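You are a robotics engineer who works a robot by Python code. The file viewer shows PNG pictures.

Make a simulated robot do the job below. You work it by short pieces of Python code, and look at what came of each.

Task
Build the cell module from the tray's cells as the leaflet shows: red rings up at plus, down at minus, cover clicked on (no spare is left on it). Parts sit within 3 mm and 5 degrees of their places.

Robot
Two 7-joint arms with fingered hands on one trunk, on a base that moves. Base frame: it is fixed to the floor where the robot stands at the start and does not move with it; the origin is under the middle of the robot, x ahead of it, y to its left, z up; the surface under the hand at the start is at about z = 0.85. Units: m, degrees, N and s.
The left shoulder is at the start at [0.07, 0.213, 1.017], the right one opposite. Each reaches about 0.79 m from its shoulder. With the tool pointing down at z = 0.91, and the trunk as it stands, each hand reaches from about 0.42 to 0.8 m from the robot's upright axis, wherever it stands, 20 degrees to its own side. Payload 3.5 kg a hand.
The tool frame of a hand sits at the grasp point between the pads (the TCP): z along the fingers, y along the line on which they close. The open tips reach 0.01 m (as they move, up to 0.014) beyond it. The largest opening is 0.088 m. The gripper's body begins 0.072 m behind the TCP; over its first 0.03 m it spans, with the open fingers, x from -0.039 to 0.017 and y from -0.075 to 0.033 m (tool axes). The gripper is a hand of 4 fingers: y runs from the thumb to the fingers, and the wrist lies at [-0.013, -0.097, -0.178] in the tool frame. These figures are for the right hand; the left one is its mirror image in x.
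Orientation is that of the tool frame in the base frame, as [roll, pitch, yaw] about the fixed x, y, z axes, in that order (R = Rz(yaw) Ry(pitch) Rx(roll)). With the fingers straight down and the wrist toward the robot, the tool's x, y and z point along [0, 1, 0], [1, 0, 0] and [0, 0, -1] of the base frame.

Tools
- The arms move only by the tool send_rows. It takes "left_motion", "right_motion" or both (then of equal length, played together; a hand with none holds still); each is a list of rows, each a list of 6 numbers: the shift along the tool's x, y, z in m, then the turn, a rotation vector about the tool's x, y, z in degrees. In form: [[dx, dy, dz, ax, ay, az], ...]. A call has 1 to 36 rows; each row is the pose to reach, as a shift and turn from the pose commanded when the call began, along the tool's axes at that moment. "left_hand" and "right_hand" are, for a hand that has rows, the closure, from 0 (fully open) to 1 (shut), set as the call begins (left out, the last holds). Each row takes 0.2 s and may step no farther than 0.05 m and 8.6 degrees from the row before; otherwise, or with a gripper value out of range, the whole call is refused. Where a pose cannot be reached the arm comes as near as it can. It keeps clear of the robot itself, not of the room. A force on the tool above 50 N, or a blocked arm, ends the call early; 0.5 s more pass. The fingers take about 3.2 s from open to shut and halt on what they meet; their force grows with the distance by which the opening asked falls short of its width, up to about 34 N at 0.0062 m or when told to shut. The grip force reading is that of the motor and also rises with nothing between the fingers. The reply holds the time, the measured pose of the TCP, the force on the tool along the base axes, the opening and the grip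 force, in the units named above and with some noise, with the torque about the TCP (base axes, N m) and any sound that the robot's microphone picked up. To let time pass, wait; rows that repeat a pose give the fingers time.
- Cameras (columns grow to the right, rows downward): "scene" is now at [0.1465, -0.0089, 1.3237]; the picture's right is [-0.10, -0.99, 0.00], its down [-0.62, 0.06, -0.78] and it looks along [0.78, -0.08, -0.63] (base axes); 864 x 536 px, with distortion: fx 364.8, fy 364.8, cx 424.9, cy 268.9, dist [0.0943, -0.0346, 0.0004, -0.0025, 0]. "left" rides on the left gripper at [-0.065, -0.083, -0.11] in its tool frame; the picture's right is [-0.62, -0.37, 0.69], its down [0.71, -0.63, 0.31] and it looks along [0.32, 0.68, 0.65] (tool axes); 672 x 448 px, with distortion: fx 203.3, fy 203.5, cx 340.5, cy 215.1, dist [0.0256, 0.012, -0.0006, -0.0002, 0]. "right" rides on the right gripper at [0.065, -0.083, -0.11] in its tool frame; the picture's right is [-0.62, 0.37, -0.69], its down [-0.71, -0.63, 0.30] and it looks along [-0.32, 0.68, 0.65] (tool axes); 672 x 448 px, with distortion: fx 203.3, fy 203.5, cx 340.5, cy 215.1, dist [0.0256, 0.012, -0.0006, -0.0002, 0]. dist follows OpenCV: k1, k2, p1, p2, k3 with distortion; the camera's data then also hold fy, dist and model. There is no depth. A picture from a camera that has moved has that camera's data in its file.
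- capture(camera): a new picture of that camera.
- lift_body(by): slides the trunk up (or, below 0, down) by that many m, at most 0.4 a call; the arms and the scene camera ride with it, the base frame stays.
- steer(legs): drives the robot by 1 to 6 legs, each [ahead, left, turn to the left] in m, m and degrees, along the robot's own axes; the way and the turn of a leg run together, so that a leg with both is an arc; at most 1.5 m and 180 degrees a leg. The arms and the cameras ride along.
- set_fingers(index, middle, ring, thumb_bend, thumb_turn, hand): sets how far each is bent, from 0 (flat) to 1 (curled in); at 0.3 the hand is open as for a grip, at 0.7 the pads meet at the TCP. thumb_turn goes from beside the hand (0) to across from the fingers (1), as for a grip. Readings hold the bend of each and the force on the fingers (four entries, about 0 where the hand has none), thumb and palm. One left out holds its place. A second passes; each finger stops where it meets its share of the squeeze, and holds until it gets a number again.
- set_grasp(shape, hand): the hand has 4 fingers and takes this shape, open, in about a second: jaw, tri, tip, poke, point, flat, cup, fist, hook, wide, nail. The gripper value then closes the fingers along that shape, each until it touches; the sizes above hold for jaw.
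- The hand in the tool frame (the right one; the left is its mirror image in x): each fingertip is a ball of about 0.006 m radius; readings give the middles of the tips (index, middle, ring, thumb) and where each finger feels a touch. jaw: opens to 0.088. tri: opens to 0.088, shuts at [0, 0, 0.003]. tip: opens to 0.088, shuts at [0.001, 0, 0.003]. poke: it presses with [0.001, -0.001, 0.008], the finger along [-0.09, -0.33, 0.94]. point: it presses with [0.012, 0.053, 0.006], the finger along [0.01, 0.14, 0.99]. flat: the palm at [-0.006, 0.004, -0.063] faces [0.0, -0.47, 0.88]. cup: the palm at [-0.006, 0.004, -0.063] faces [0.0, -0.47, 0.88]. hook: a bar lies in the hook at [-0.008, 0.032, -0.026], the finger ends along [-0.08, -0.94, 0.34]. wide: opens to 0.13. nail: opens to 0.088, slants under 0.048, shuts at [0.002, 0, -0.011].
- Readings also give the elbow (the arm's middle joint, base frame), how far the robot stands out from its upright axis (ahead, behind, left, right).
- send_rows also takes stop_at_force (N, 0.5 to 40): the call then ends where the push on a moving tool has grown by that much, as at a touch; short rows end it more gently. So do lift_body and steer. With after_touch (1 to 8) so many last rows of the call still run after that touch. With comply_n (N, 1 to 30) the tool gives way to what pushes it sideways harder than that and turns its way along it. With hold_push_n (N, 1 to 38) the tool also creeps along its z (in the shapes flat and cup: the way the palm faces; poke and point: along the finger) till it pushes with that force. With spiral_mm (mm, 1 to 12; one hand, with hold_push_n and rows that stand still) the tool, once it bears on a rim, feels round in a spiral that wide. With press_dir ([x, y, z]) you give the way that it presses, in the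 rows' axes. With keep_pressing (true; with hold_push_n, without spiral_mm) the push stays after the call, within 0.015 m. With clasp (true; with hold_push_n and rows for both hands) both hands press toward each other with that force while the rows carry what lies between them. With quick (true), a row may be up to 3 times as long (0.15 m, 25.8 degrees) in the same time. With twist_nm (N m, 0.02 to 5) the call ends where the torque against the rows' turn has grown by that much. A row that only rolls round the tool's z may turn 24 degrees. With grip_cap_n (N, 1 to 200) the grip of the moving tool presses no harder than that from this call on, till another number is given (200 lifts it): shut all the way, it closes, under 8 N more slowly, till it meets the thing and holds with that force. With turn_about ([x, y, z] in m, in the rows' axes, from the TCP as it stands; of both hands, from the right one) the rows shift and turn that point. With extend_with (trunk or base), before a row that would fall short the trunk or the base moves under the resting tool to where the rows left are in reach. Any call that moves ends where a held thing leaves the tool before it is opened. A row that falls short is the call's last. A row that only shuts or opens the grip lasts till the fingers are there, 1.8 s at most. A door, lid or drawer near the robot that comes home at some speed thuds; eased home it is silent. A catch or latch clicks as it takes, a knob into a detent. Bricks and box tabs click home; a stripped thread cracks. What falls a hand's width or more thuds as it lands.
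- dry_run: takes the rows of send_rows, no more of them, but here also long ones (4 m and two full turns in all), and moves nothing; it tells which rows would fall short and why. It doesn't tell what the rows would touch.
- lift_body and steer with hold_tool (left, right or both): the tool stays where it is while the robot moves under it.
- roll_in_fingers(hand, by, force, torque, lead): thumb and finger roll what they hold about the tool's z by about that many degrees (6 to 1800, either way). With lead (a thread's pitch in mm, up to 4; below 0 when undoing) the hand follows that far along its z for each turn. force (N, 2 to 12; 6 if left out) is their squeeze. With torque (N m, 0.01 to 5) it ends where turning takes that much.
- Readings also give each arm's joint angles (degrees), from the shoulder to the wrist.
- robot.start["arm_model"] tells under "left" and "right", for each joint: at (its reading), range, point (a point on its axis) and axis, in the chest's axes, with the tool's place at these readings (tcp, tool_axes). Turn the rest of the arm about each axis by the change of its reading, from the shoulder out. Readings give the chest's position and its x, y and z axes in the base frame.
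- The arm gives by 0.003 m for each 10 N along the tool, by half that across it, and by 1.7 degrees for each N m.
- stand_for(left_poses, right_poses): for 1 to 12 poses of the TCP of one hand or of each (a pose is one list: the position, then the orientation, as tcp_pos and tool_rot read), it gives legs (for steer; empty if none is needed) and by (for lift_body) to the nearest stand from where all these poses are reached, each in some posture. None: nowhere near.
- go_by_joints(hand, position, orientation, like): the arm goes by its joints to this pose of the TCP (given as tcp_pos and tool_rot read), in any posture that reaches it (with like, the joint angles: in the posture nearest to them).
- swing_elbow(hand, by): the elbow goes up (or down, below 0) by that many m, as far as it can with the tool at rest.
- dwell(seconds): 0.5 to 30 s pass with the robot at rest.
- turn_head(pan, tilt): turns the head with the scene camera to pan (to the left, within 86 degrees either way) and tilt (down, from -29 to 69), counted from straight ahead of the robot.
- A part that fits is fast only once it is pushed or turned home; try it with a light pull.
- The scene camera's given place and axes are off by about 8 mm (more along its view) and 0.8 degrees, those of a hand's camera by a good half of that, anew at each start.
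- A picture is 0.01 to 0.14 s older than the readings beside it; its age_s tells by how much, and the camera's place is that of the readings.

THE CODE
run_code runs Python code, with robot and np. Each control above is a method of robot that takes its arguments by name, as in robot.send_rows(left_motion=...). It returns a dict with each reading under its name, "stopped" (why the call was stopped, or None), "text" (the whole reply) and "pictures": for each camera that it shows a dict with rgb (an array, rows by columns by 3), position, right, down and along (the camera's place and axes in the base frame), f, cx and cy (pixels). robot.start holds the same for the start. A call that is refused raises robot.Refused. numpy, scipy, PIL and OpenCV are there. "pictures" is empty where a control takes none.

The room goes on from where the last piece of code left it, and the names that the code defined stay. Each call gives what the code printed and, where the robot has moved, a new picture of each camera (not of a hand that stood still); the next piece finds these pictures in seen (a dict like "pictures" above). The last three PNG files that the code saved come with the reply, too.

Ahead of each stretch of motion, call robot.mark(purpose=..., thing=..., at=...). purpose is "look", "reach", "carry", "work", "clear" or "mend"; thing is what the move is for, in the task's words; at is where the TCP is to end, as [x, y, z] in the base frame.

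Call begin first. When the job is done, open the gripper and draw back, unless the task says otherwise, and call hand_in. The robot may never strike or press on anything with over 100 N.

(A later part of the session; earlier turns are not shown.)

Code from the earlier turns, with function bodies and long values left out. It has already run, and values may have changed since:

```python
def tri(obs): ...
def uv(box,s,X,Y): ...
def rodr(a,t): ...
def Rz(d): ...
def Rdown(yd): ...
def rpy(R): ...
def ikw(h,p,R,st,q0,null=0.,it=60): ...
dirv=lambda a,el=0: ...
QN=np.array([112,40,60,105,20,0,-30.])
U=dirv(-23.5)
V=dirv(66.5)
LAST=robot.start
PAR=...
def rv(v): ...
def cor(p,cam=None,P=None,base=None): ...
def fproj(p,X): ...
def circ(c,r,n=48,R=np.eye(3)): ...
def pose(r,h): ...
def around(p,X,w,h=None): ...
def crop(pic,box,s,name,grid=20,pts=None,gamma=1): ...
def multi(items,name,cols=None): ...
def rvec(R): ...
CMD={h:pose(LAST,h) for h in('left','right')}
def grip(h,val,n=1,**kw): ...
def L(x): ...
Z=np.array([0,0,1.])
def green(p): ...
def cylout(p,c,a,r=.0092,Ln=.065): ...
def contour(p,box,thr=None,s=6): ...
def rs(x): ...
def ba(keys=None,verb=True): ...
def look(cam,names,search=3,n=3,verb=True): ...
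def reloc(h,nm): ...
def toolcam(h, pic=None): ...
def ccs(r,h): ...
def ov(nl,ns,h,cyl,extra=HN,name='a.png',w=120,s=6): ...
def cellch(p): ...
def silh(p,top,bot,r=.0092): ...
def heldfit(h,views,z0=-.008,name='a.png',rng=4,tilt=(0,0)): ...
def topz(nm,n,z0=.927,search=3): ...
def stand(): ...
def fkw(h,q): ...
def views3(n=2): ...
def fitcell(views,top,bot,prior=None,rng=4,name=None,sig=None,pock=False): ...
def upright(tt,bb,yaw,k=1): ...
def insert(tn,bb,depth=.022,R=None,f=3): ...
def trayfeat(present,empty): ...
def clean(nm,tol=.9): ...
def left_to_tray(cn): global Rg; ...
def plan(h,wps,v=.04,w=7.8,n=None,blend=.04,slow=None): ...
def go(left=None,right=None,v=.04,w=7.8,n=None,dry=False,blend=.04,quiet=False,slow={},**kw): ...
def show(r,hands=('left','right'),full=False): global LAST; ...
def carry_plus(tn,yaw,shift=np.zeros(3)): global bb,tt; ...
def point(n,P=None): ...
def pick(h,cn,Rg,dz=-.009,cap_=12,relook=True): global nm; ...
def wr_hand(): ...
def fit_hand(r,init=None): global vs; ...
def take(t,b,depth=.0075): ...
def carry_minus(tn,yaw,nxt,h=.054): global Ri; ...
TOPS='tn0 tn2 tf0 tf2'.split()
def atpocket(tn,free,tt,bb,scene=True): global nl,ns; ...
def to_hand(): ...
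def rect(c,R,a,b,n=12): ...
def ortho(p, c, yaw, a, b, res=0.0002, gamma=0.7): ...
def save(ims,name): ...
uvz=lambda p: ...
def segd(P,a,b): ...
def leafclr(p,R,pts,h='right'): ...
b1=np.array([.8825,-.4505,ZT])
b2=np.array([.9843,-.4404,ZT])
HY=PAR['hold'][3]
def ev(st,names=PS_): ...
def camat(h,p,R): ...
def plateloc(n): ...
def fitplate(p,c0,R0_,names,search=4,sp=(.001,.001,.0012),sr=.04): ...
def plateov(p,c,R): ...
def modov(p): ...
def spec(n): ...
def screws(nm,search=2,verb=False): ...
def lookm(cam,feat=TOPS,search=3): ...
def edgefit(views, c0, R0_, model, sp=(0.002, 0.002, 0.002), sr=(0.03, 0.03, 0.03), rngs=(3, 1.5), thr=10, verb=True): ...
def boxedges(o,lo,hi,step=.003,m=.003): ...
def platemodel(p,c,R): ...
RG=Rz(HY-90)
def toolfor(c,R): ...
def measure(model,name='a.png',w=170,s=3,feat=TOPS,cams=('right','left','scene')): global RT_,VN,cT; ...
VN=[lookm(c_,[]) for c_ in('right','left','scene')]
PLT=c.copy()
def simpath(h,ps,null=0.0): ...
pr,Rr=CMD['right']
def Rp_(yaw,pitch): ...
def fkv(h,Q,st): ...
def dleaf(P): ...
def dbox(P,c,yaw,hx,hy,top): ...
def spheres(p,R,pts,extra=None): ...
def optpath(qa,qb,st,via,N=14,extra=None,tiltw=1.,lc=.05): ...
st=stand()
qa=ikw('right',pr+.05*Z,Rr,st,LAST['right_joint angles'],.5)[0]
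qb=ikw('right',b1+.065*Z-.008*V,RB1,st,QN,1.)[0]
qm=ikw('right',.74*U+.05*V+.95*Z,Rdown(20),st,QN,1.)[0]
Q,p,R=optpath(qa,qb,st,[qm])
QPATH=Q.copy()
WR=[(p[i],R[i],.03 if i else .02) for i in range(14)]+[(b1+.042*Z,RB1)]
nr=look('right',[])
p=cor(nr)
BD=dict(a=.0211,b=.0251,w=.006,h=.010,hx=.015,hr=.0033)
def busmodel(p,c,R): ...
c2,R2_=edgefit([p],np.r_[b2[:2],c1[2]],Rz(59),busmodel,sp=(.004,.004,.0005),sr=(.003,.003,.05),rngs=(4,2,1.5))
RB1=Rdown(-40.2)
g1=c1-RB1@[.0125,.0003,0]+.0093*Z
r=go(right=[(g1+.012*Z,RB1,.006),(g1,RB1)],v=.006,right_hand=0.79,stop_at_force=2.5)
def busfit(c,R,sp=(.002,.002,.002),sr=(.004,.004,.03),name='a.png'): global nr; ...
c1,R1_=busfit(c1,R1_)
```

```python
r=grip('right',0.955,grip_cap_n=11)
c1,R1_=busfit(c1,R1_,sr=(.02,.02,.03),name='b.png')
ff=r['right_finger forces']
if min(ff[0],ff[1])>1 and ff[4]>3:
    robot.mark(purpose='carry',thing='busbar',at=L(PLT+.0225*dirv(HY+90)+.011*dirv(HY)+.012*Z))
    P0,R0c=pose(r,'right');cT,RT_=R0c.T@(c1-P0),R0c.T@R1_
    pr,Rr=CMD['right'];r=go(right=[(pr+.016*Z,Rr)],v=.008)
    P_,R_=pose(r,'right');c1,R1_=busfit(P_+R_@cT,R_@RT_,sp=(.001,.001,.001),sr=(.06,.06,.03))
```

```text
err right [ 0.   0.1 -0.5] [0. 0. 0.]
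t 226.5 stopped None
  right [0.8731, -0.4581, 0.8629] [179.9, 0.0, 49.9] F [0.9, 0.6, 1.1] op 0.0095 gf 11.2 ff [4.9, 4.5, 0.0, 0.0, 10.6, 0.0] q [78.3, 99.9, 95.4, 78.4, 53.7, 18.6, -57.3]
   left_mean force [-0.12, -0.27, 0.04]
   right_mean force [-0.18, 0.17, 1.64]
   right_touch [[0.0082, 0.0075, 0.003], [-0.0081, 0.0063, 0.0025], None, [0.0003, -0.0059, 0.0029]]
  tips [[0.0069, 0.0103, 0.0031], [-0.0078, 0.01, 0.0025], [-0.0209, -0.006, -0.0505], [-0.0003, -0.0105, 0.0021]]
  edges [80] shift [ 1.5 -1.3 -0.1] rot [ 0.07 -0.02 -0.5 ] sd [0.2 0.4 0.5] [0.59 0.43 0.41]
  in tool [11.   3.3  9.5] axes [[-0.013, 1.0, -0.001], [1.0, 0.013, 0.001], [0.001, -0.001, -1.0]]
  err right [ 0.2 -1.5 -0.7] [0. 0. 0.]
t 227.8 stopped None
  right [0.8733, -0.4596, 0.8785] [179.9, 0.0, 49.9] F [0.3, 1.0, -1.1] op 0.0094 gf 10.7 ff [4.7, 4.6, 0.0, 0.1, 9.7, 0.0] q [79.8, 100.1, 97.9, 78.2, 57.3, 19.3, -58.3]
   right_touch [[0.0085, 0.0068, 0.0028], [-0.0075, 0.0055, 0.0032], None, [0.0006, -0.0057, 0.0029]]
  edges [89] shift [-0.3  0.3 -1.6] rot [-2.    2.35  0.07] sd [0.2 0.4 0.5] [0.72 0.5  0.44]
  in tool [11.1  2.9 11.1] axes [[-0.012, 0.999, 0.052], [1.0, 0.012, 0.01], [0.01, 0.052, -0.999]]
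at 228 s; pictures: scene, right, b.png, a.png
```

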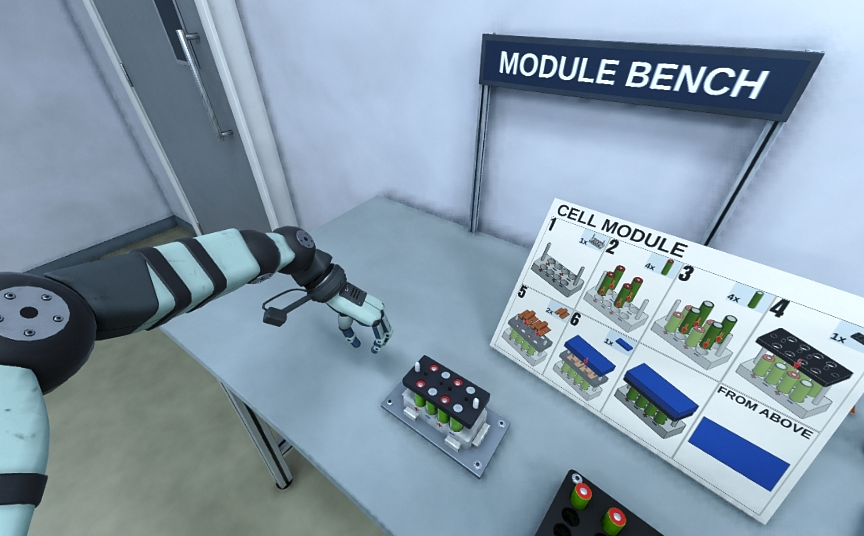

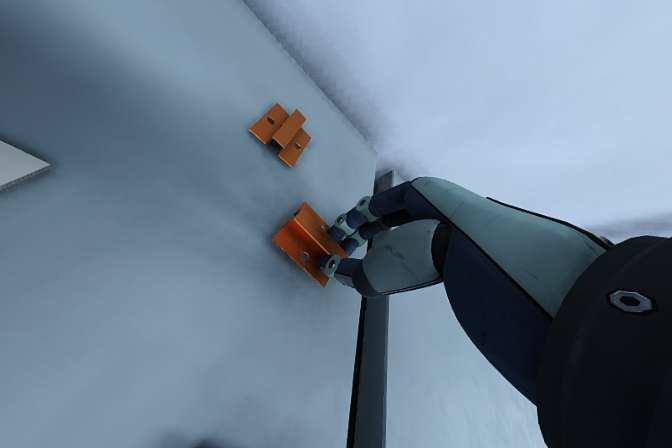

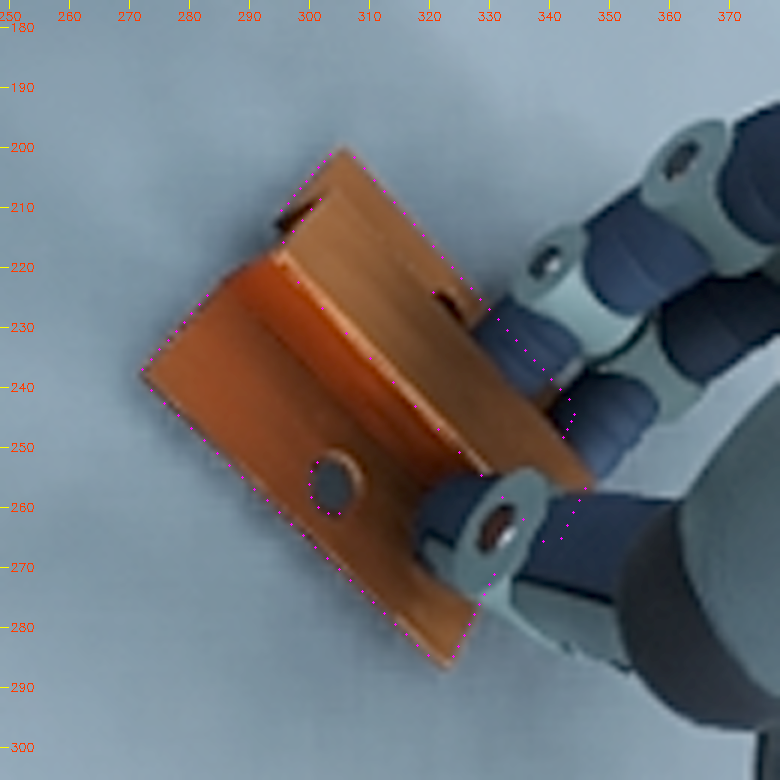

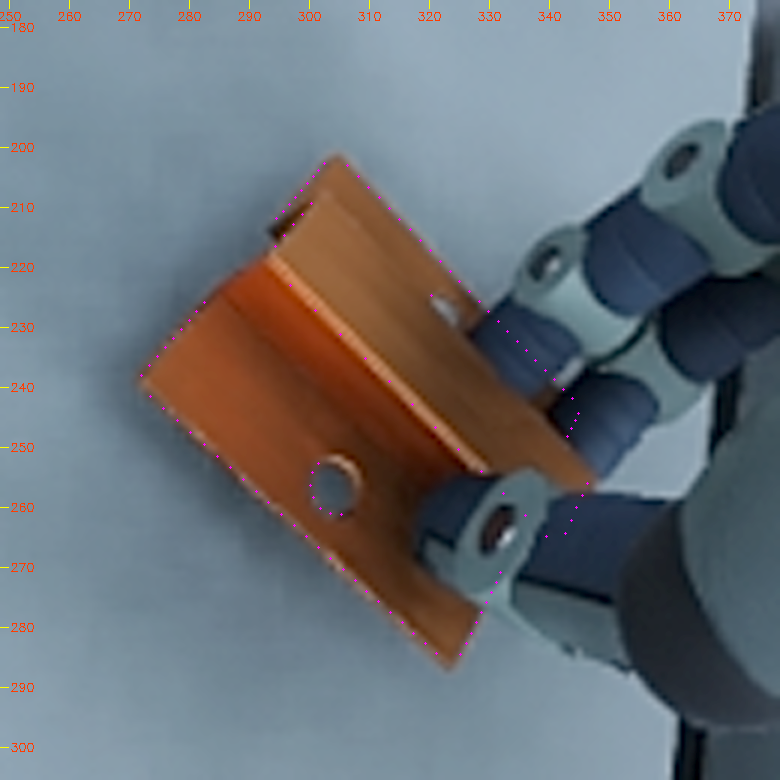

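```python
P_,R_=pose(r,'right');cT,RT_=R_.T@(c1-P_),R_.T@R1_;UH=dirv(HY);VH=dirv(HY+90)
S1c=PLT+.0225*VH+.002*Z;RS1=Rz(HY+90)
gt,Rgt=toolfor(S1c,RS1);pr,Rr=CMD['right'];st=stand()
qa=ikw('right',pr+.025*Z-.005*V,Rr,st,LAST['right_joint angles'],.2)[0];qb=ikw('right',gt+.045*Z,Rgt,st,QN,1.)[0];qm=ikw('right',.76*U+.08*V+1.0*Z,Rdown(20),st,QPATH[8],1.)[0]
Q,p,R=optpath(qa,qb,st,[qm],tiltw=6.)
for i in range(0,14,2):print('   ',uvz(p[i]),'yaw',np.degrees(np.arctan2(R[i][1,1],R[i][0,1])).round(),'z',uvz(R[i][:,2]).round(2),Q[i].round())
WR=[(p[i],R[i],.03 if 0<i<13 else .015) for i in range(14)]+[(gt+.018*Z,Rgt)]
print(go(right=WR,v=.032,w=7,dry=True))
```

```text
cost 56.6
  margins [45. 16. 30. 17. 17. 91. 96.] leaf [ 42.  49.  88.  84.  58.  47.  49.  58.  66.  80. 100. 124. 151. 178.] other [  1.  28.  56.  83. 109. 128. 133. 130. 124. 112.  97.  52.  24.   9.]
    [ 0.984 -0.078  0.904] yaw -40.0 z [ 0. -0. -1.] [101.  99.  88.  76.  66.  24. -63.]
    [ 0.909 -0.063  0.959] yaw -22.0 z [ 0.07  0.13 -0.99] [ 95. 118. 103.  97.  66.   7. -72.]
    [ 0.835 -0.021  1.012] yaw -4.0 z [ 0.08  0.23 -0.97] [ 92. 129. 113. 111.  66. -12. -76.]
    [0.79  0.068 1.036] yaw 14.0 z [ 0.04  0.29 -0.96] [ 95. 127. 117. 123.  66. -21. -74.]
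    [0.782 0.194 1.027] yaw 31.0 z [-0.05  0.28 -0.96] [104. 107. 108. 127.  66. -17. -70.]
    [0.753 0.325 1.017] yaw 47.0 z [-0.1   0.18 -0.98] [115.  82.  90. 124.  62. -11. -66.]
    [0.701 0.449 1.001] yaw 61.0 z [-0.08  0.06 -0.99] [123.  53.  71. 116.  48.  -9. -61.]
29 rows: every row is in reach
True
at 228 s; pictures: scene
```

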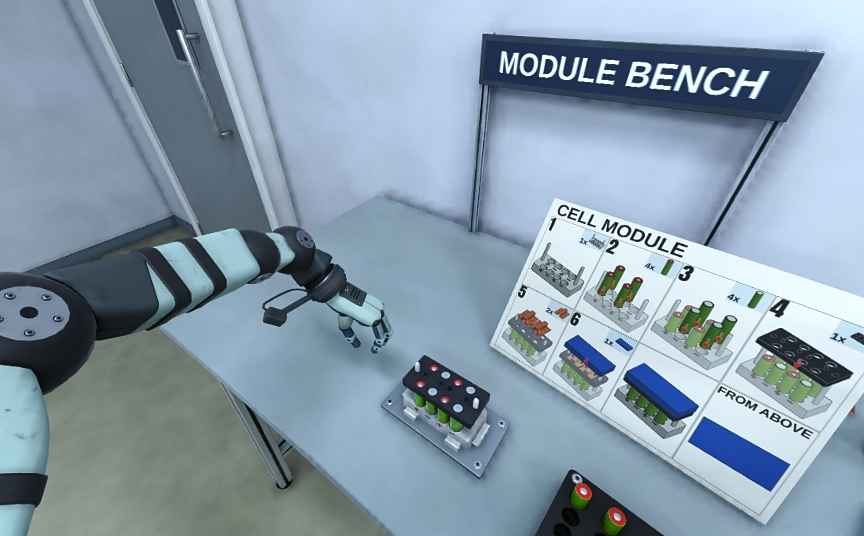

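```python
WB1=WR
r=go(right=WR,v=.032,w=7);assert r['stopped'] is None
PEG=[PLT+k*VH for k in(.0375,.0075,-.0075,-.0375)]
def measure(model,tc,tR,name='a.png',w=130,s=4,feat=TOPS,cams=('right','left','scene'),sp=(.001,.001,.001),rngs=(3,1.5)):
    global VN,cT,RT_
    VN=[lookm(c,feat) for c in cams];reloc('right',VN[0]);P_,R_=CMD['right'];vs=[cor(n) for n in VN]
    for sub in([vs[0]],vs):
        c,R=edgefit(sub,P_+R_@cT,R_@RT_,model,sp=sp,rngs=rngs);print('  part-target',(Rz(HY).T@(c-tc)*1e3).round(1),np.degrees(Rz(HY).T@rvec(R@tR.T)).round(2))
    cT,RT_=R_.T@(c-P_),R_.T@R
    multi([(p,around(p,[c,tc],w,w),s,np.vstack([fproj(p,c+model(p,c,R)[0]@R.T)]+[fproj(p,circ(q,.0025,12)) for q in PEG]+[fproj(p,rect(PLT,RG,.062,.0298,20))]),.65) for p in vs],name)
    return c,R
c,R=measure(busmodel,S1c,RS1)
```

```text
err right [ 0.2 -0.4  0.9] [ 0.28  0.11 -0.14]
t 234.6 stopped None
  right [0.8159, 0.1994, 0.9611] [179.2, -3.2, 157.3] F [0.0, 0.8, 0.2] op 0.0098 gf 11.2 ff [4.7, 4.6, 0.0, 0.0, 9.7, 0.0] q [95.8, 40.9, 100.2, 108.2, 65.3, 1.6, -69.0]
   right_touch [[0.0059, 0.0058, 0.0029], [-0.0082, 0.005, 0.003], None, [-0.0005, -0.0058, 0.0028]]
  kept ['tn2', 'tf2', 'sNL', 'sNR', 'sFR']
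  kept ['sNL', 'sNR', 'sFL']
  kept ['tf2', 'sNL', 'sNR', 'sFR']
  reloc [0.7 0.  0.1] vs reading [ 0.6  0.2 -0.3]
  edges [83] shift [-1.7 -1.1  1.5] rot [ 2.02 -1.46  0.92] sd [0.3 0.3 0.5] [0.59 0.81 0.55]
  part-target [-0.4 -1.5 20.1] [ 2.65 -0.33  0.77]
  edges [79, 34, 92] shift [-0.4 -1.4  0.5] rot [ 1.56 -0.51  0.4 ] sd [0.2 0.1 0.2] [0.47 0.39 0.37]
  part-target [ 0.9 -1.2 19.1] [1.85 0.35 0.24]
at 235 s; pictures: scene, right, a.png
```

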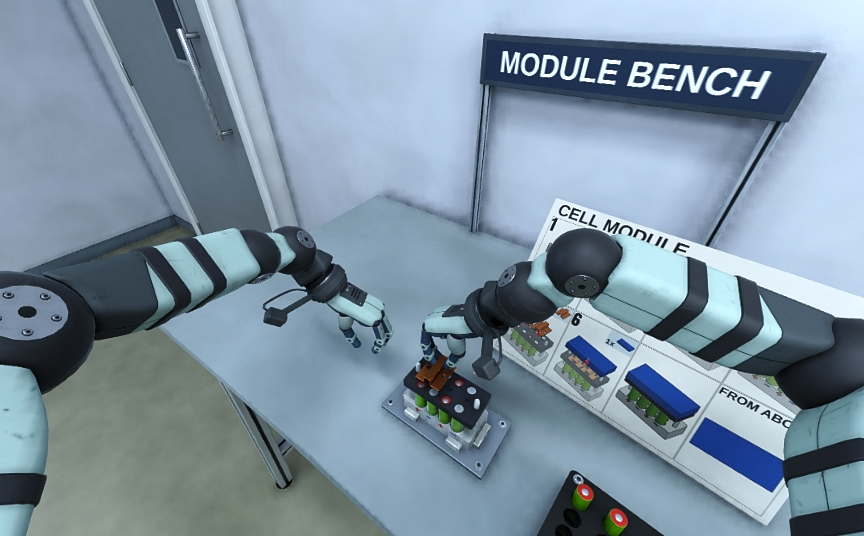

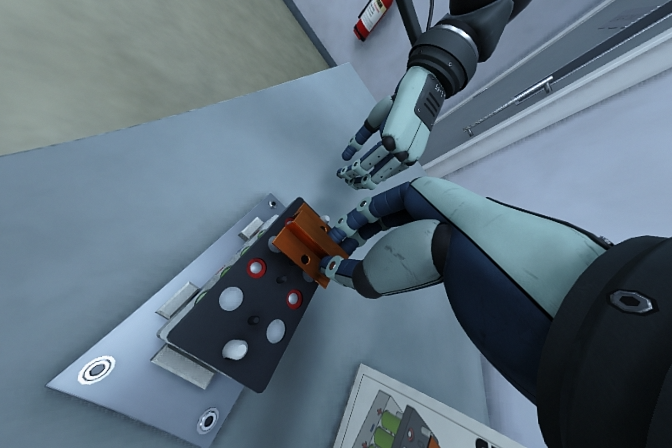

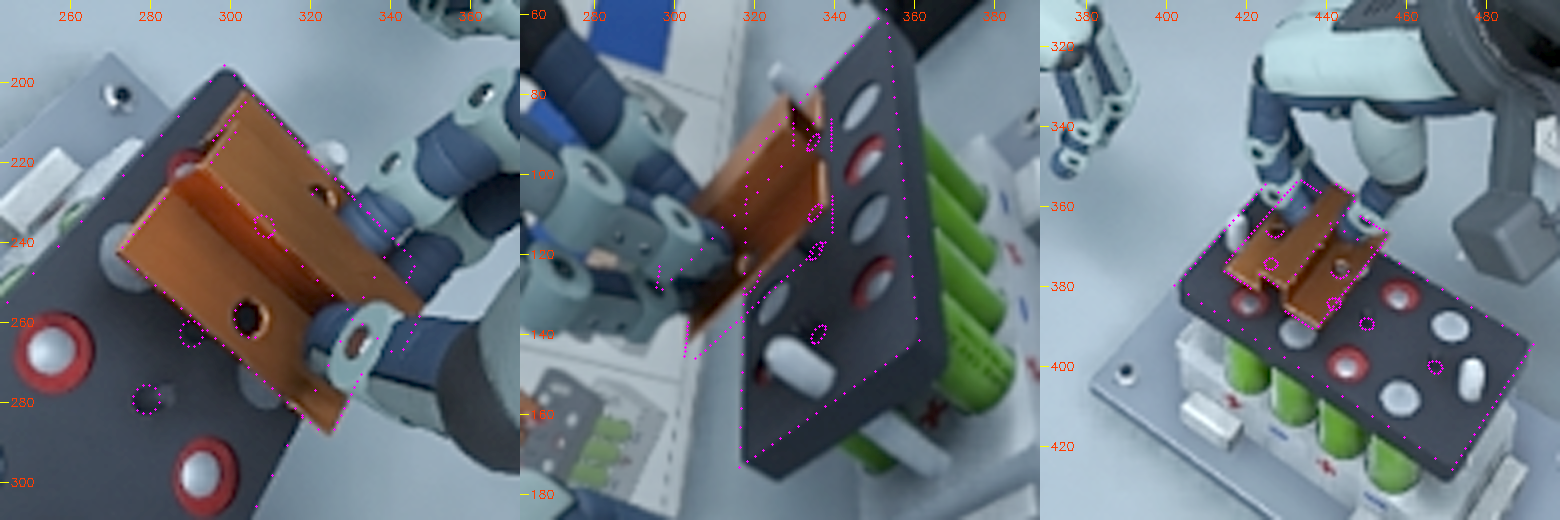

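```python
vs=[cor(n) for n in VN]
crop(vs[0],(260,190,360,300),9,'a.png',10,gamma=.6);crop(vs[1],(285,70,365,170),10,'b.png',10,gamma=.6);crop(vs[2],(400,345,480,410),14,'c.png',10,gamma=.6)
for n in VN:print(PAR['j'+n])
```

```text
[ 0.0005  0.0002 -0.0003 -0.     -0.0002 -0.0003]
[ 0.     -0.0005 -0.0001 -0.0001  0.0001  0.0007]
[ 0.0001 -0.      0.0003 -0.0001 -0.0004  0.    ]
at 235 s; pictures: a.png, b.png, c.png
```

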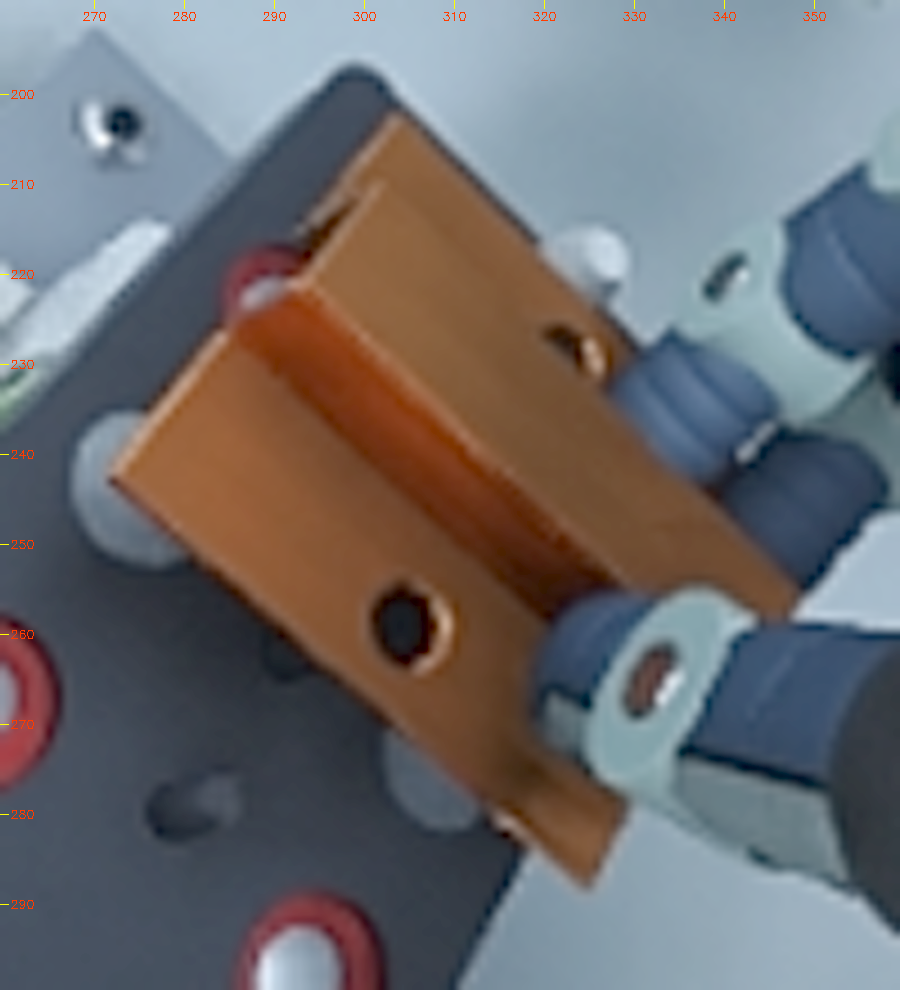

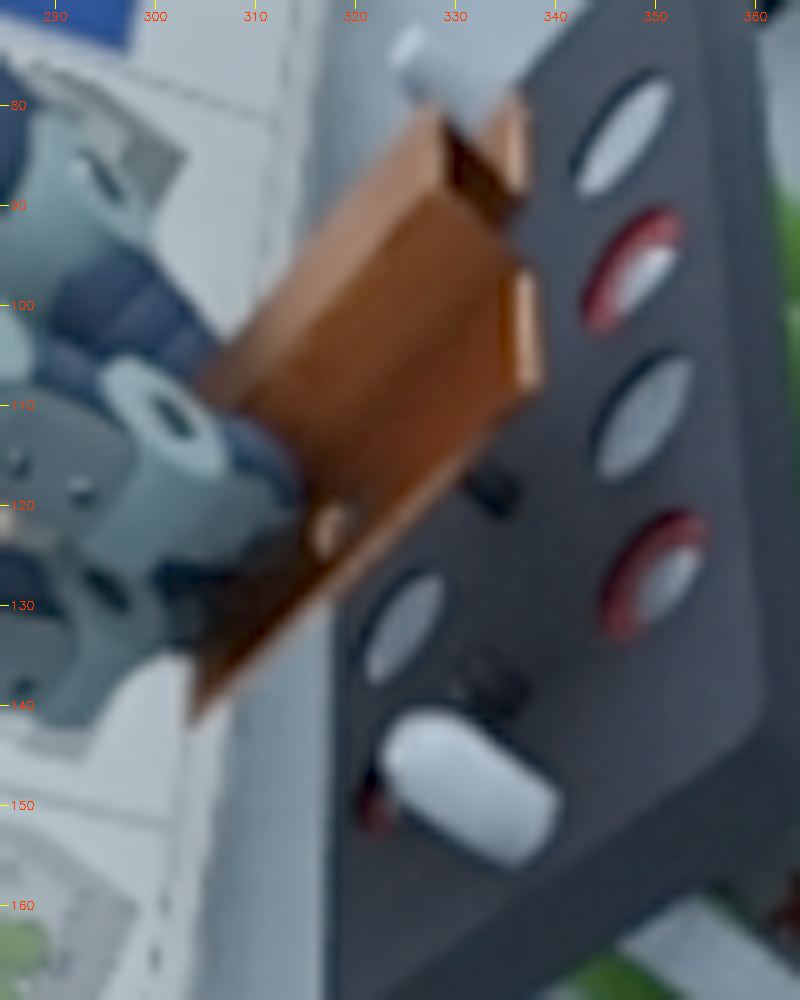

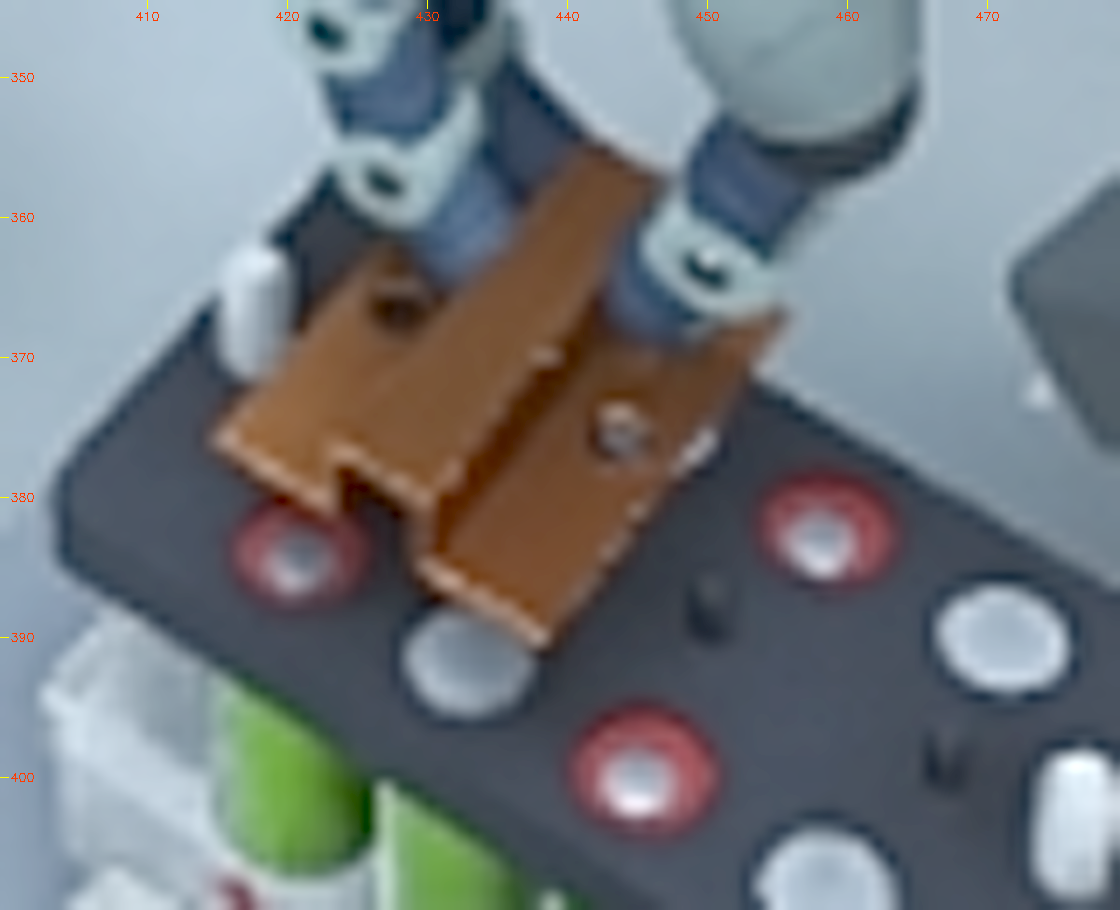

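```python
fa=lambda X,Y:(vs[0],*uv((260,190),9,X,Y));fb=lambda X,Y:(vs[1],*uv((285,70),10,X,Y));fc=lambda X,Y:(vs[2],*uv((400,345),14,X,Y))
pts={'NR':[fa(108,480),fb(520,97),fc(541,645)],'NL':[fa(396,112),fb(532,392),fc(212,437)],'FR':[fa(590,888),fc(785,310)],'ridgeNR':[fa(292,283),fb(432,103),fc(432,503)],'ridgeNL':[fa(380,182),fb(432,178),fc(330,445)],'holeL':[fa(577,357),fb(335,530),fc(398,298)],'holeR':[fa(409,627),fc(621,433)]}
for k,o in pts.items():X,e=tri(o);print(k,(Rz(HY).T@(X-S1c)*1e3).round(1),np.round(e,4))
BD0=dict(BD)
for sc_ in(1,.98,.965,.95):
    BD={k:v*sc_ for k,v in BD0.items()};o=vs[0]['position'];c0=o+(S1c+Rz(HY)@[-.0004,-.0015,.0201]-o)*sc_
    for sub in([vs[0]],vs[1:],vs):
        c,R=edgefit(sub,c0,R,busmodel,sp=(.003,)*3,rngs=(3,2,1.2),verb=False);print(sc_,len(sub),(Rz(HY).T@(c-S1c)*1e3).round(1),np.degrees(Rz(HY).T@rvec(R@RS1.T)).round(2))
```

```text
NR [-25.2 -24.9  21.5] [0.0003 0.0001 0.0003]
NL [-26.3  17.3  22.4] [0.0005 0.0001 0.0004]
FR [ 26.7 -21.5  17.2] [0.0003 0.0003]
ridgeNR [-25.4 -10.5  32.8] [0.0007 0.0002 0.0006]
ridgeNL [-25.8   1.6  33.4] [0.0004 0.0001 0.0004]
holeL [-0.6 11.7 22.7] [0.0003 0.0002 0.0005]
holeR [ -0.2 -17.9  22.2] [0.0005 0.0005]
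1 1 [-1.  -2.5 21.7] [2.09 0.75 1.48]
1 2 [ 1.3 -2.  19.1] [2.91 0.74 1.18]
1 3 [-1.2 -3.3 22.8] [1.47 1.52 1.62]
0.98 1 [-1.9 -4.3 24.1] [1.98 1.19 1.66]
0.98 2 [-1.  -3.6 23. ] [2.19 0.21 1.81]
0.98 3 [-1.5 -3.7 23.2] [2.16 0.41 1.24]
0.965 1 [-2.5 -5.5 25.8] [1.85 1.   1.35]
0.965 2 [ 0.2 -3.9 22.8] [2.52 1.61 1.73]
0.965 3 [-1.7 -3.9 23.1] [1.62 0.34 1.17]
0.95 1 [-3.2 -6.8 27.7] [1.96 1.   1.48]
0.95 2 [-3.5 -5.8 27. ] [1.   0.23 1.52]
0.95 3 [-3.  -6.  26.8] [1.78 0.27 1.6 ]
at 235 s; pictures: none, as the robot has not moved
```

```python
BD={k:v*.99 for k,v in BD0.items()};BD['h']=.0105
c=S1c+Rz(HY)@[-.001,-.0035,.0227];R=rv(Rz(HY)@np.radians([1.6,.6,1.4]))@RS1
P_,R_=CMD['right'];cT,RT_=R_.T@(c-P_),R_.T@R;print(cT)
gt,Rgt=toolfor(S1c,RS1)
r=go(right=[(gt+.015*Z,Rgt,.004),(gt+.008*Z,Rgt)],v=.005)
c,R=measure(busmodel,S1c,RS1,sp=(.002,)*3,w=110,s=5)
```

```text
[ 0.0131 -0.0008  0.007 ]
  err right [ 1.6 -1.2  1.4] [-0.12 -0.26 -0.  ]
t 235.9 stopped None
  right [0.8203, 0.2011, 0.9476] [-179.2, -2.3, 155.8] F [-0.4, 0.1, 0.1] op 0.0098 gf 11.2 ff [4.6, 4.6, 0.0, 0.0, 9.8, 0.0] q [95.3, 39.3, 98.4, 107.1, 65.3, 3.9, -68.5]
   right_touch [[0.0064, 0.0069, 0.0034], [-0.0077, 0.0061, 0.0029], None, [-0.0014, -0.0062, 0.003]]
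  kept ['tn2', 'tf2', 'sNL', 'sNR', 'sFR']
  kept ['tn2', 'sNL', 'sNR', 'sFL']
  kept ['tf2', 'sNL', 'sNR', 'sFR']
  reloc [-0.4 -0.   0. ] vs reading [-0.4 -0.   0. ]
  edges [82] shift [-0.1  1.4 -2.1] rot [-0.83  0.52 -0.41] sd [0.3 0.3 0.6] [0.49 0.72 0.45]
  part-target [1.  0.7 7.2] [-0.99 -0.14 -0.42]
  edges [81, 56, 87] shift [-0.3  1.3 -1.8] rot [-0.69  0.76 -0.28] sd [0.1 0.1 0.1] [0.39 0.36 0.31]
  part-target [0.8 0.4 7.6] [-0.95  0.13 -0.29]
at 236 s; pictures: scene, right, a.png
```

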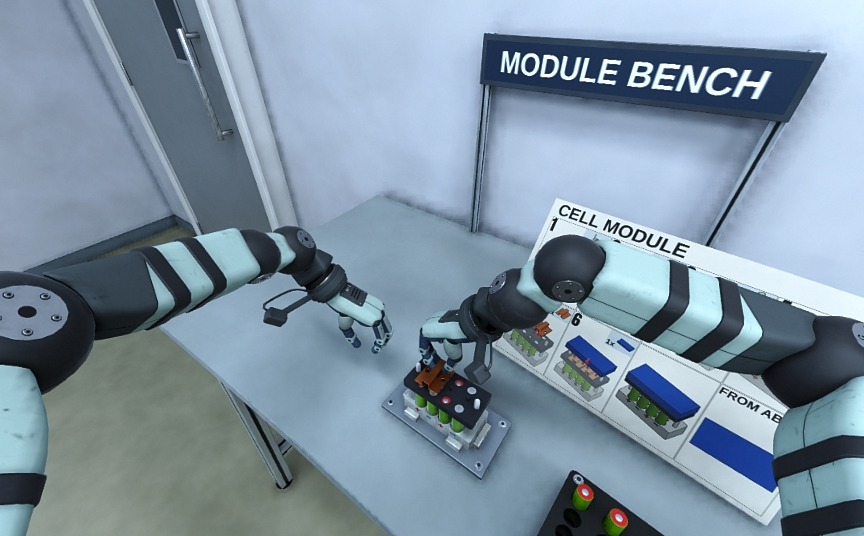

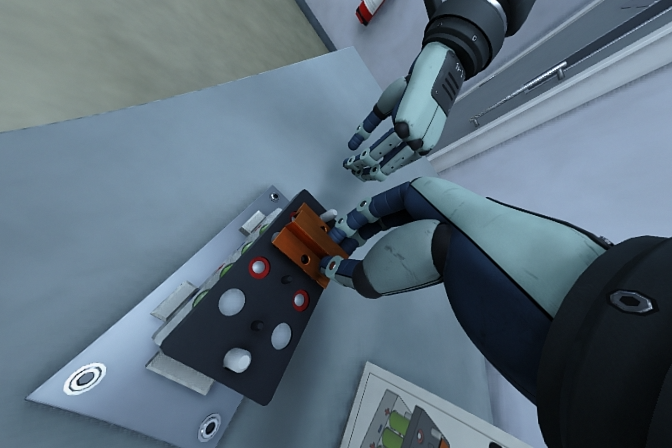

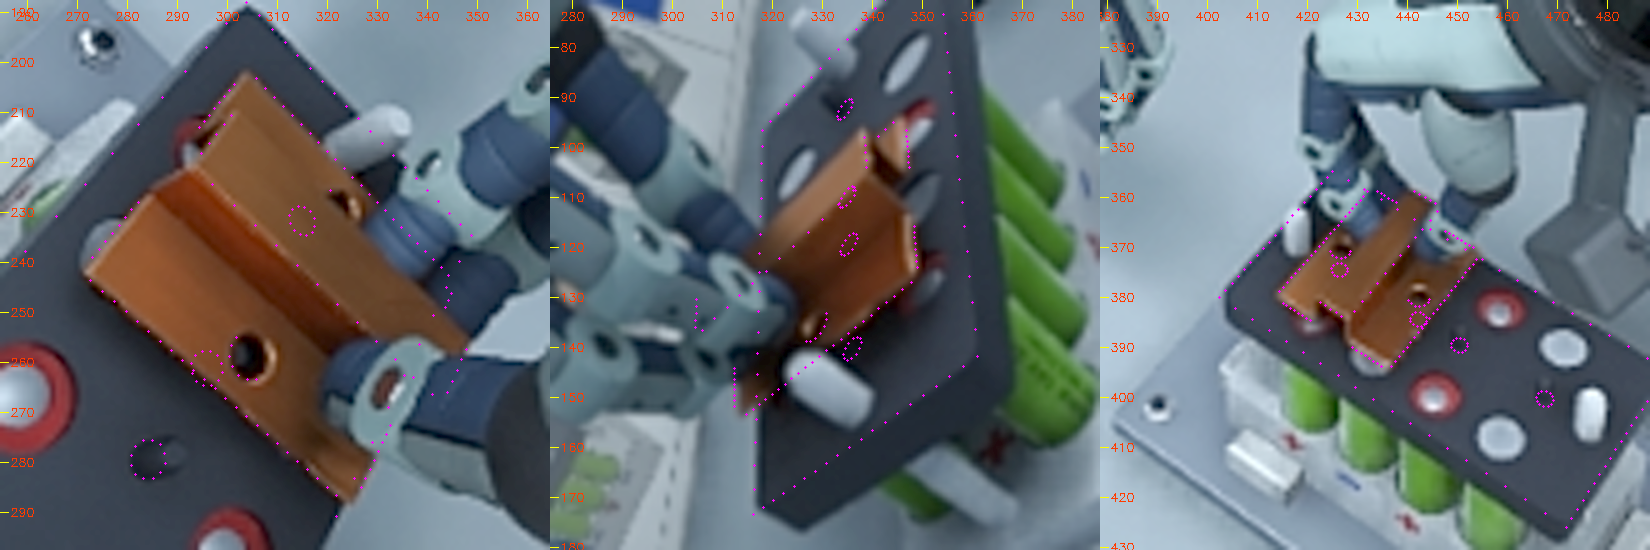

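```python
P_,R_=CMD['right'];g=P_-Rz(HY)@[.0007,.0002,0]
r=go(right=[(g-.002*Z,R_,.001),(g-.0088*Z,R_)],v=.002,stop_at_force=2.5)
c,R=measure(busmodel,S1c,RS1,sp=(.002,)*3,w=110,s=5)
```

```text
err right [-0.5 -0.7  1.8] [0.01 0.   0.1 ]
t 237.7 stopped None
  right [0.8187, 0.2005, 0.9406] [-179.2, -2.3, 155.9] F [0.1, 0.4, 0.5] op 0.0099 gf 10.8 ff [4.7, 5.4, 0.0, 0.0, 9.7, 0.0] q [93.7, 39.5, 99.2, 107.4, 65.4, 5.0, -69.1]
   right_touch [[0.0054, 0.006, 0.0027], [-0.0071, 0.0058, 0.0035], None, [-0.001, -0.0046, 0.0028]]
  kept ['tn2', 'tf2', 'sNL', 'sNR', 'sFR']
  kept ['sNL', 'sNR', 'sFL']
  kept ['tf2', 'sNL', 'sNR', 'sFR']
  reloc [-1.1  0.5  0.5] vs reading [-0.8  0.9 -0.4]
  edges [82] shift [ 1.5  0.1 -1. ] rot [ 0.21 -0.95 -0.12] sd [0.3 0.3 0.6] [0.53 0.78 0.42]
  part-target [ 0.2  0.5 -0.8] [-0.4  -0.66 -0.23]
  edges [81, 61, 106] shift [ 0.9 -0.6  0.3] rot [-0.62 -0.64 -0.51] sd [0.1 0.1 0.2] [0.44 0.41 0.32]
  part-target [-0.  -0.4  0.4] [-1.28 -0.7  -0.62]
at 238 s; pictures: scene, right, a.png
```

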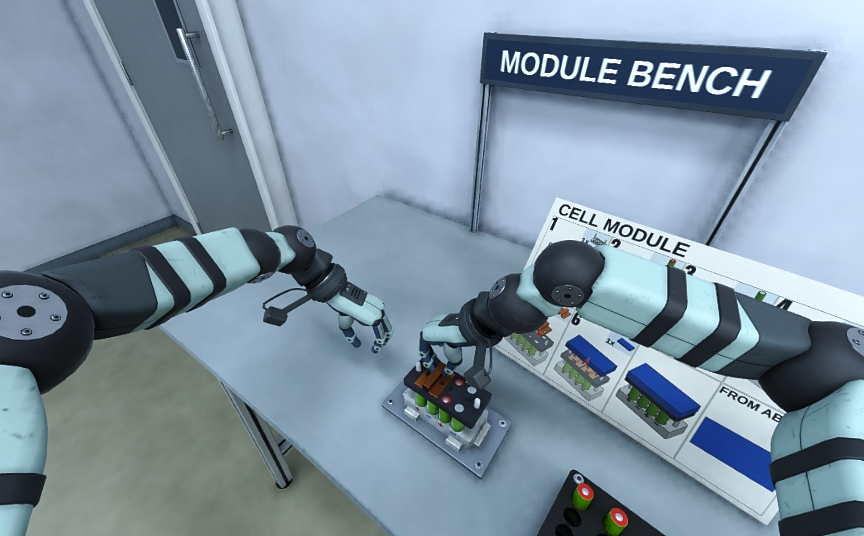

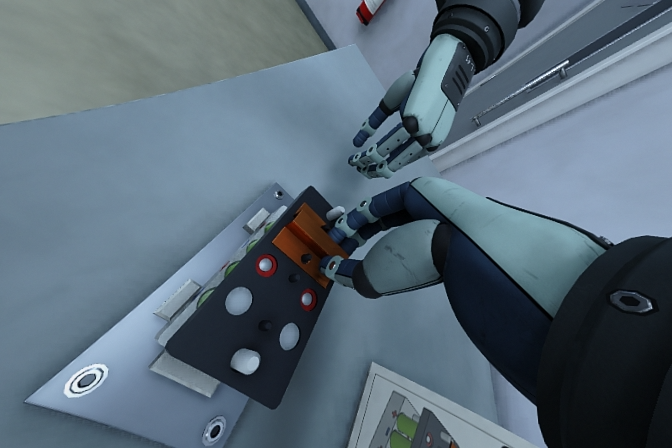

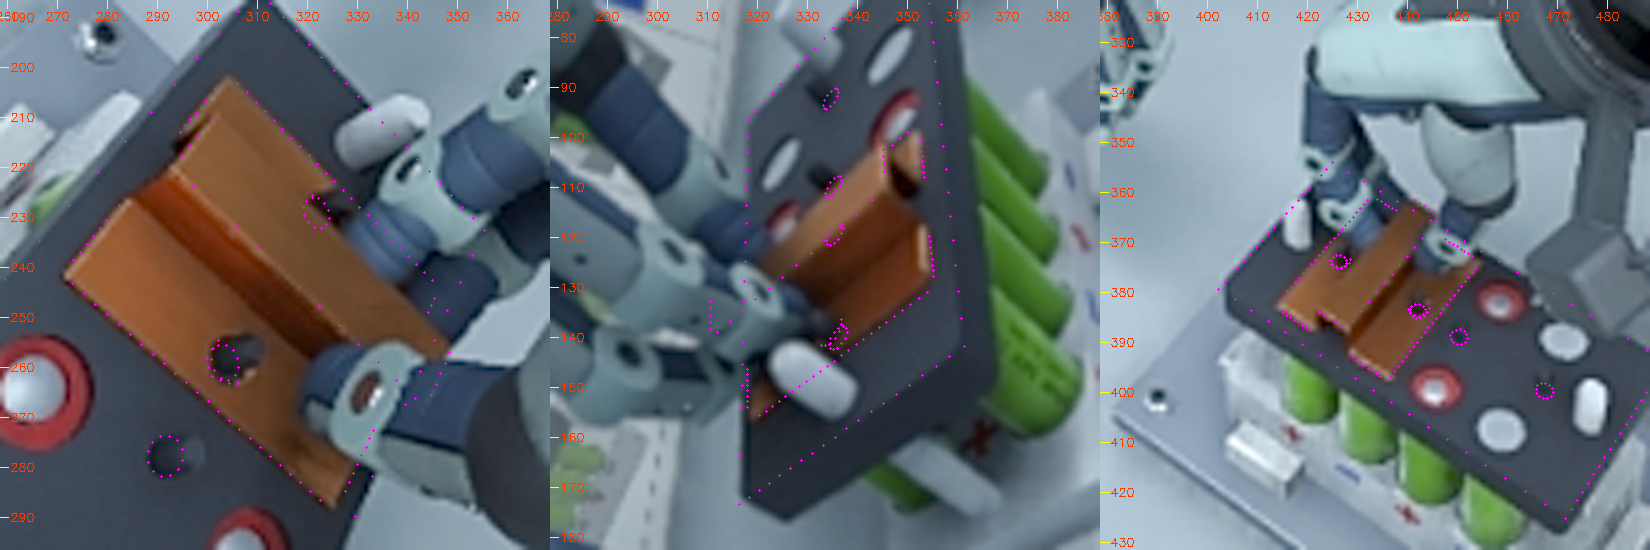

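```python
robot.mark(purpose='clear',thing='busbar',at=L(CMD['right'][0]+.045*Z))
r=grip('right',0.82)
st=stand();print(st,uvz(np.array([st[0],st[1],0])))
g2=np.r_[c2[:2],.8625]
for tl in(0,8,15):
  for pt in(0,-8):
    R=rodr(dirv(-29.5),np.radians(tl))@Rp_(-29.5,pt)
    for seed in([100,100,40,40,0,0,-40],[78,100,95,60,54,18,-57],[60,90,110,40,50,30,-57]):
        q,e,pts=ikw('right',g2,R,st,seed,0);P,rr=spheres(g2[None],R[None],pts[None]);d=dleaf(P[0])-rr
        print(tl,pt,q.round(),round(e,4),'clr',round(d.min()*1e3),'idx',d.argmin(),'cam',round(d[0]*1e3),'elbow',uvz(pts[3]))
```

```text
err right [ 0.9 -0.9  0.4] [ 0.03 -0.   -0.18]
t 238.8 stopped None
  right [0.8188, 0.2005, 0.9406] [-179.2, -2.3, 155.8] F [0.3, 0.4, 0.7] op 0.0158 gf 0.0 ff [0.1, 0.3, 0.0, 0.1, 0.9, 0.1] q [93.7, 39.4, 99.2, 107.3, 65.4, 4.9, -69.1]
   left_mean force [0.15, -0.07, 0.12]
   right_mean force [-0.01, 0.16, 1.38]
   right_touch [None, None, None, [0.0022, -0.0144, 0.0108]]
  tips [[0.0068, 0.0134, 0.0029], [-0.0083, 0.013, 0.0026], [-0.0221, -0.0042, -0.0552], [-0.0017, -0.0121, 0.0018]]
(0.3313, 0.111, 18.0, 1.1163) [0.26  0.234 0.   ]
0 0 [ 87.  74.  88.  41.  51.   6. -77.] 0.0 clr 33 idx 17 cam 103 elbow [ 0.715 -0.017  1.111]
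0 0 [ 81.  74.  99.  39.  52.   9. -81.] 0.0 clr 37 idx 17 cam 103 elbow [ 0.715 -0.017  1.105]
0 0 [ 71.  74. 118.  38.  54.  15. -88.] 0.0 clr 43 idx 16 cam 103 elbow [ 0.714 -0.017  1.095]
0 -8 [ 85.  83.  85.  58.  40.  13. -70.] 0.0 clr 37 idx 17 cam 96 elbow [ 0.691 -0.056  1.109]
0 -8 [ 78.  83.  94.  58.  40.  14. -72.] 0.0 clr 38 idx 17 cam 96 elbow [ 0.69  -0.056  1.105]
0 -8 [ 62.  83. 113.  58.  42.  16. -75.] 0.0 clr 41 idx 17 cam 96 elbow [ 0.689 -0.057  1.098]
8 0 [ 87.  76.  86.  39.  47.  -4. -74.] 0.0 clr 53 idx 16 cam 99 elbow [ 0.711 -0.025  1.11 ]
8 0 [ 81.  76.  97.  37.  50.  -1. -78.] 0.0 clr 55 idx 16 cam 99 elbow [ 0.711 -0.024  1.105]
8 0 [ 71.  75. 116.  35.  53.   5. -86.] 0.0 clr 60 idx 16 cam 99 elbow [ 0.712 -0.021  1.096]
8 -8 [ 86.  85.  83.  58.  36.   5. -66.] 0.0 clr 57 idx 17 cam 92 elbow [ 0.685 -0.064  1.109]
8 -8 [ 78.  85.  91.  57.  36.   5. -67.] 0.0 clr 58 idx 17 cam 92 elbow [ 0.685 -0.064  1.106]
8 -8 [ 62.  85. 111.  57.  38.   7. -70.] 0.0 clr 60 idx 17 cam 92 elbow [ 0.684 -0.065  1.1  ]
15 0 [ 86.  77.  84.  37.  44. -13. -70.] 0.0 clr 67 idx 16 cam 99 elbow [ 0.708 -0.029  1.108]
15 0 [ 81.  76.  94.  35.  46. -10. -74.] 0.0 clr 68 idx 16 cam 99 elbow [ 0.709 -0.027  1.103]
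15 0 [ 72.  75. 114.  30.  51.  -4. -84.] 0.0 clr 73 idx 16 cam 99 elbow [ 0.712 -0.021  1.095]
15 -8 [ 86.  86.  79.  56.  31.  -3. -61.] 0.0 clr 74 idx 17 cam 91 elbow [ 0.681 -0.069  1.108]
15 -8 [ 78.  86.  88.  56.  32.  -2. -62.] 0.0 clr 74 idx 17 cam 91 elbow [ 0.68  -0.069  1.106]
15 -8 [ 61.  86. 108.  56.  33.  -1. -64.] 0.0 clr 76 idx 17 cam 91 elbow [ 0.68  -0.07   1.102]
at 239 s; pictures: scene, right
```

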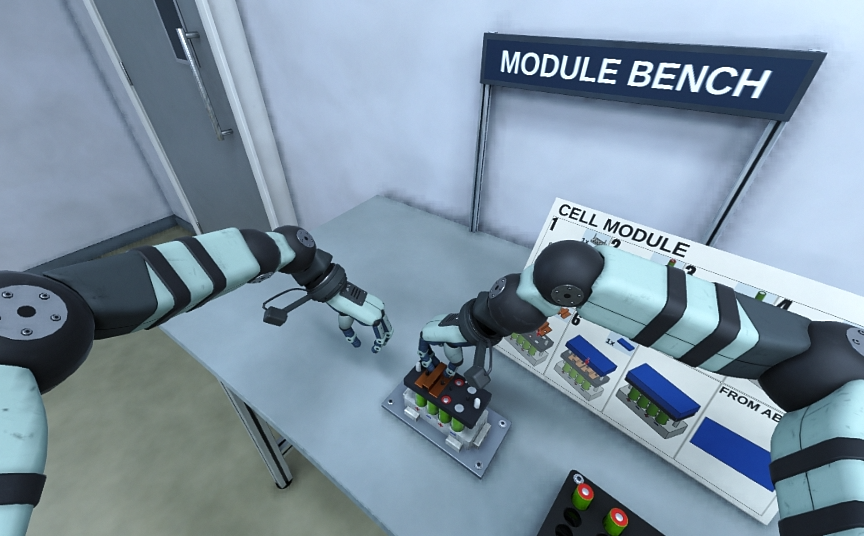

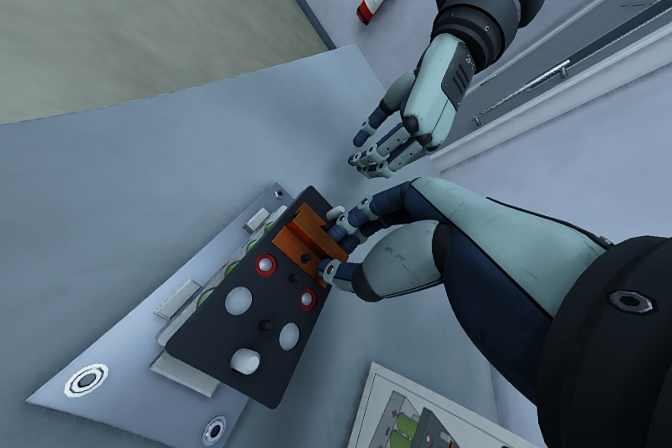

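```python
from PIL import Image
for c in ('scene','left','right'):
    p=robot.capture(camera=c)['pictures'][c];Image.fromarray(p['rgb']).resize((p['rgb'].shape[1]*3//2,p['rgb'].shape[0]*3//2),Image.LANCZOS).save(c+'.png')
print(BD, c2, g2, stand())
print(LAST['right_fingertips'])
```

```text
{'a': 0.020889, 'b': 0.024849, 'w': 0.00594, 'h': 0.0105, 'hx': 0.014849999999999999, 'hr': 0.003267} [ 0.9845 -0.4403  0.8532] [ 0.9845 -0.4403  0.8625] (0.3313, 0.111, 18.0, 1.1163)
[[0.0068, 0.0134, 0.0029], [-0.0083, 0.013, 0.0026], [-0.0221, -0.0042, -0.0552], [-0.0017, -0.0121, 0.0018]]
at 239 s; pictures: scene.png, left.png, right.png
```

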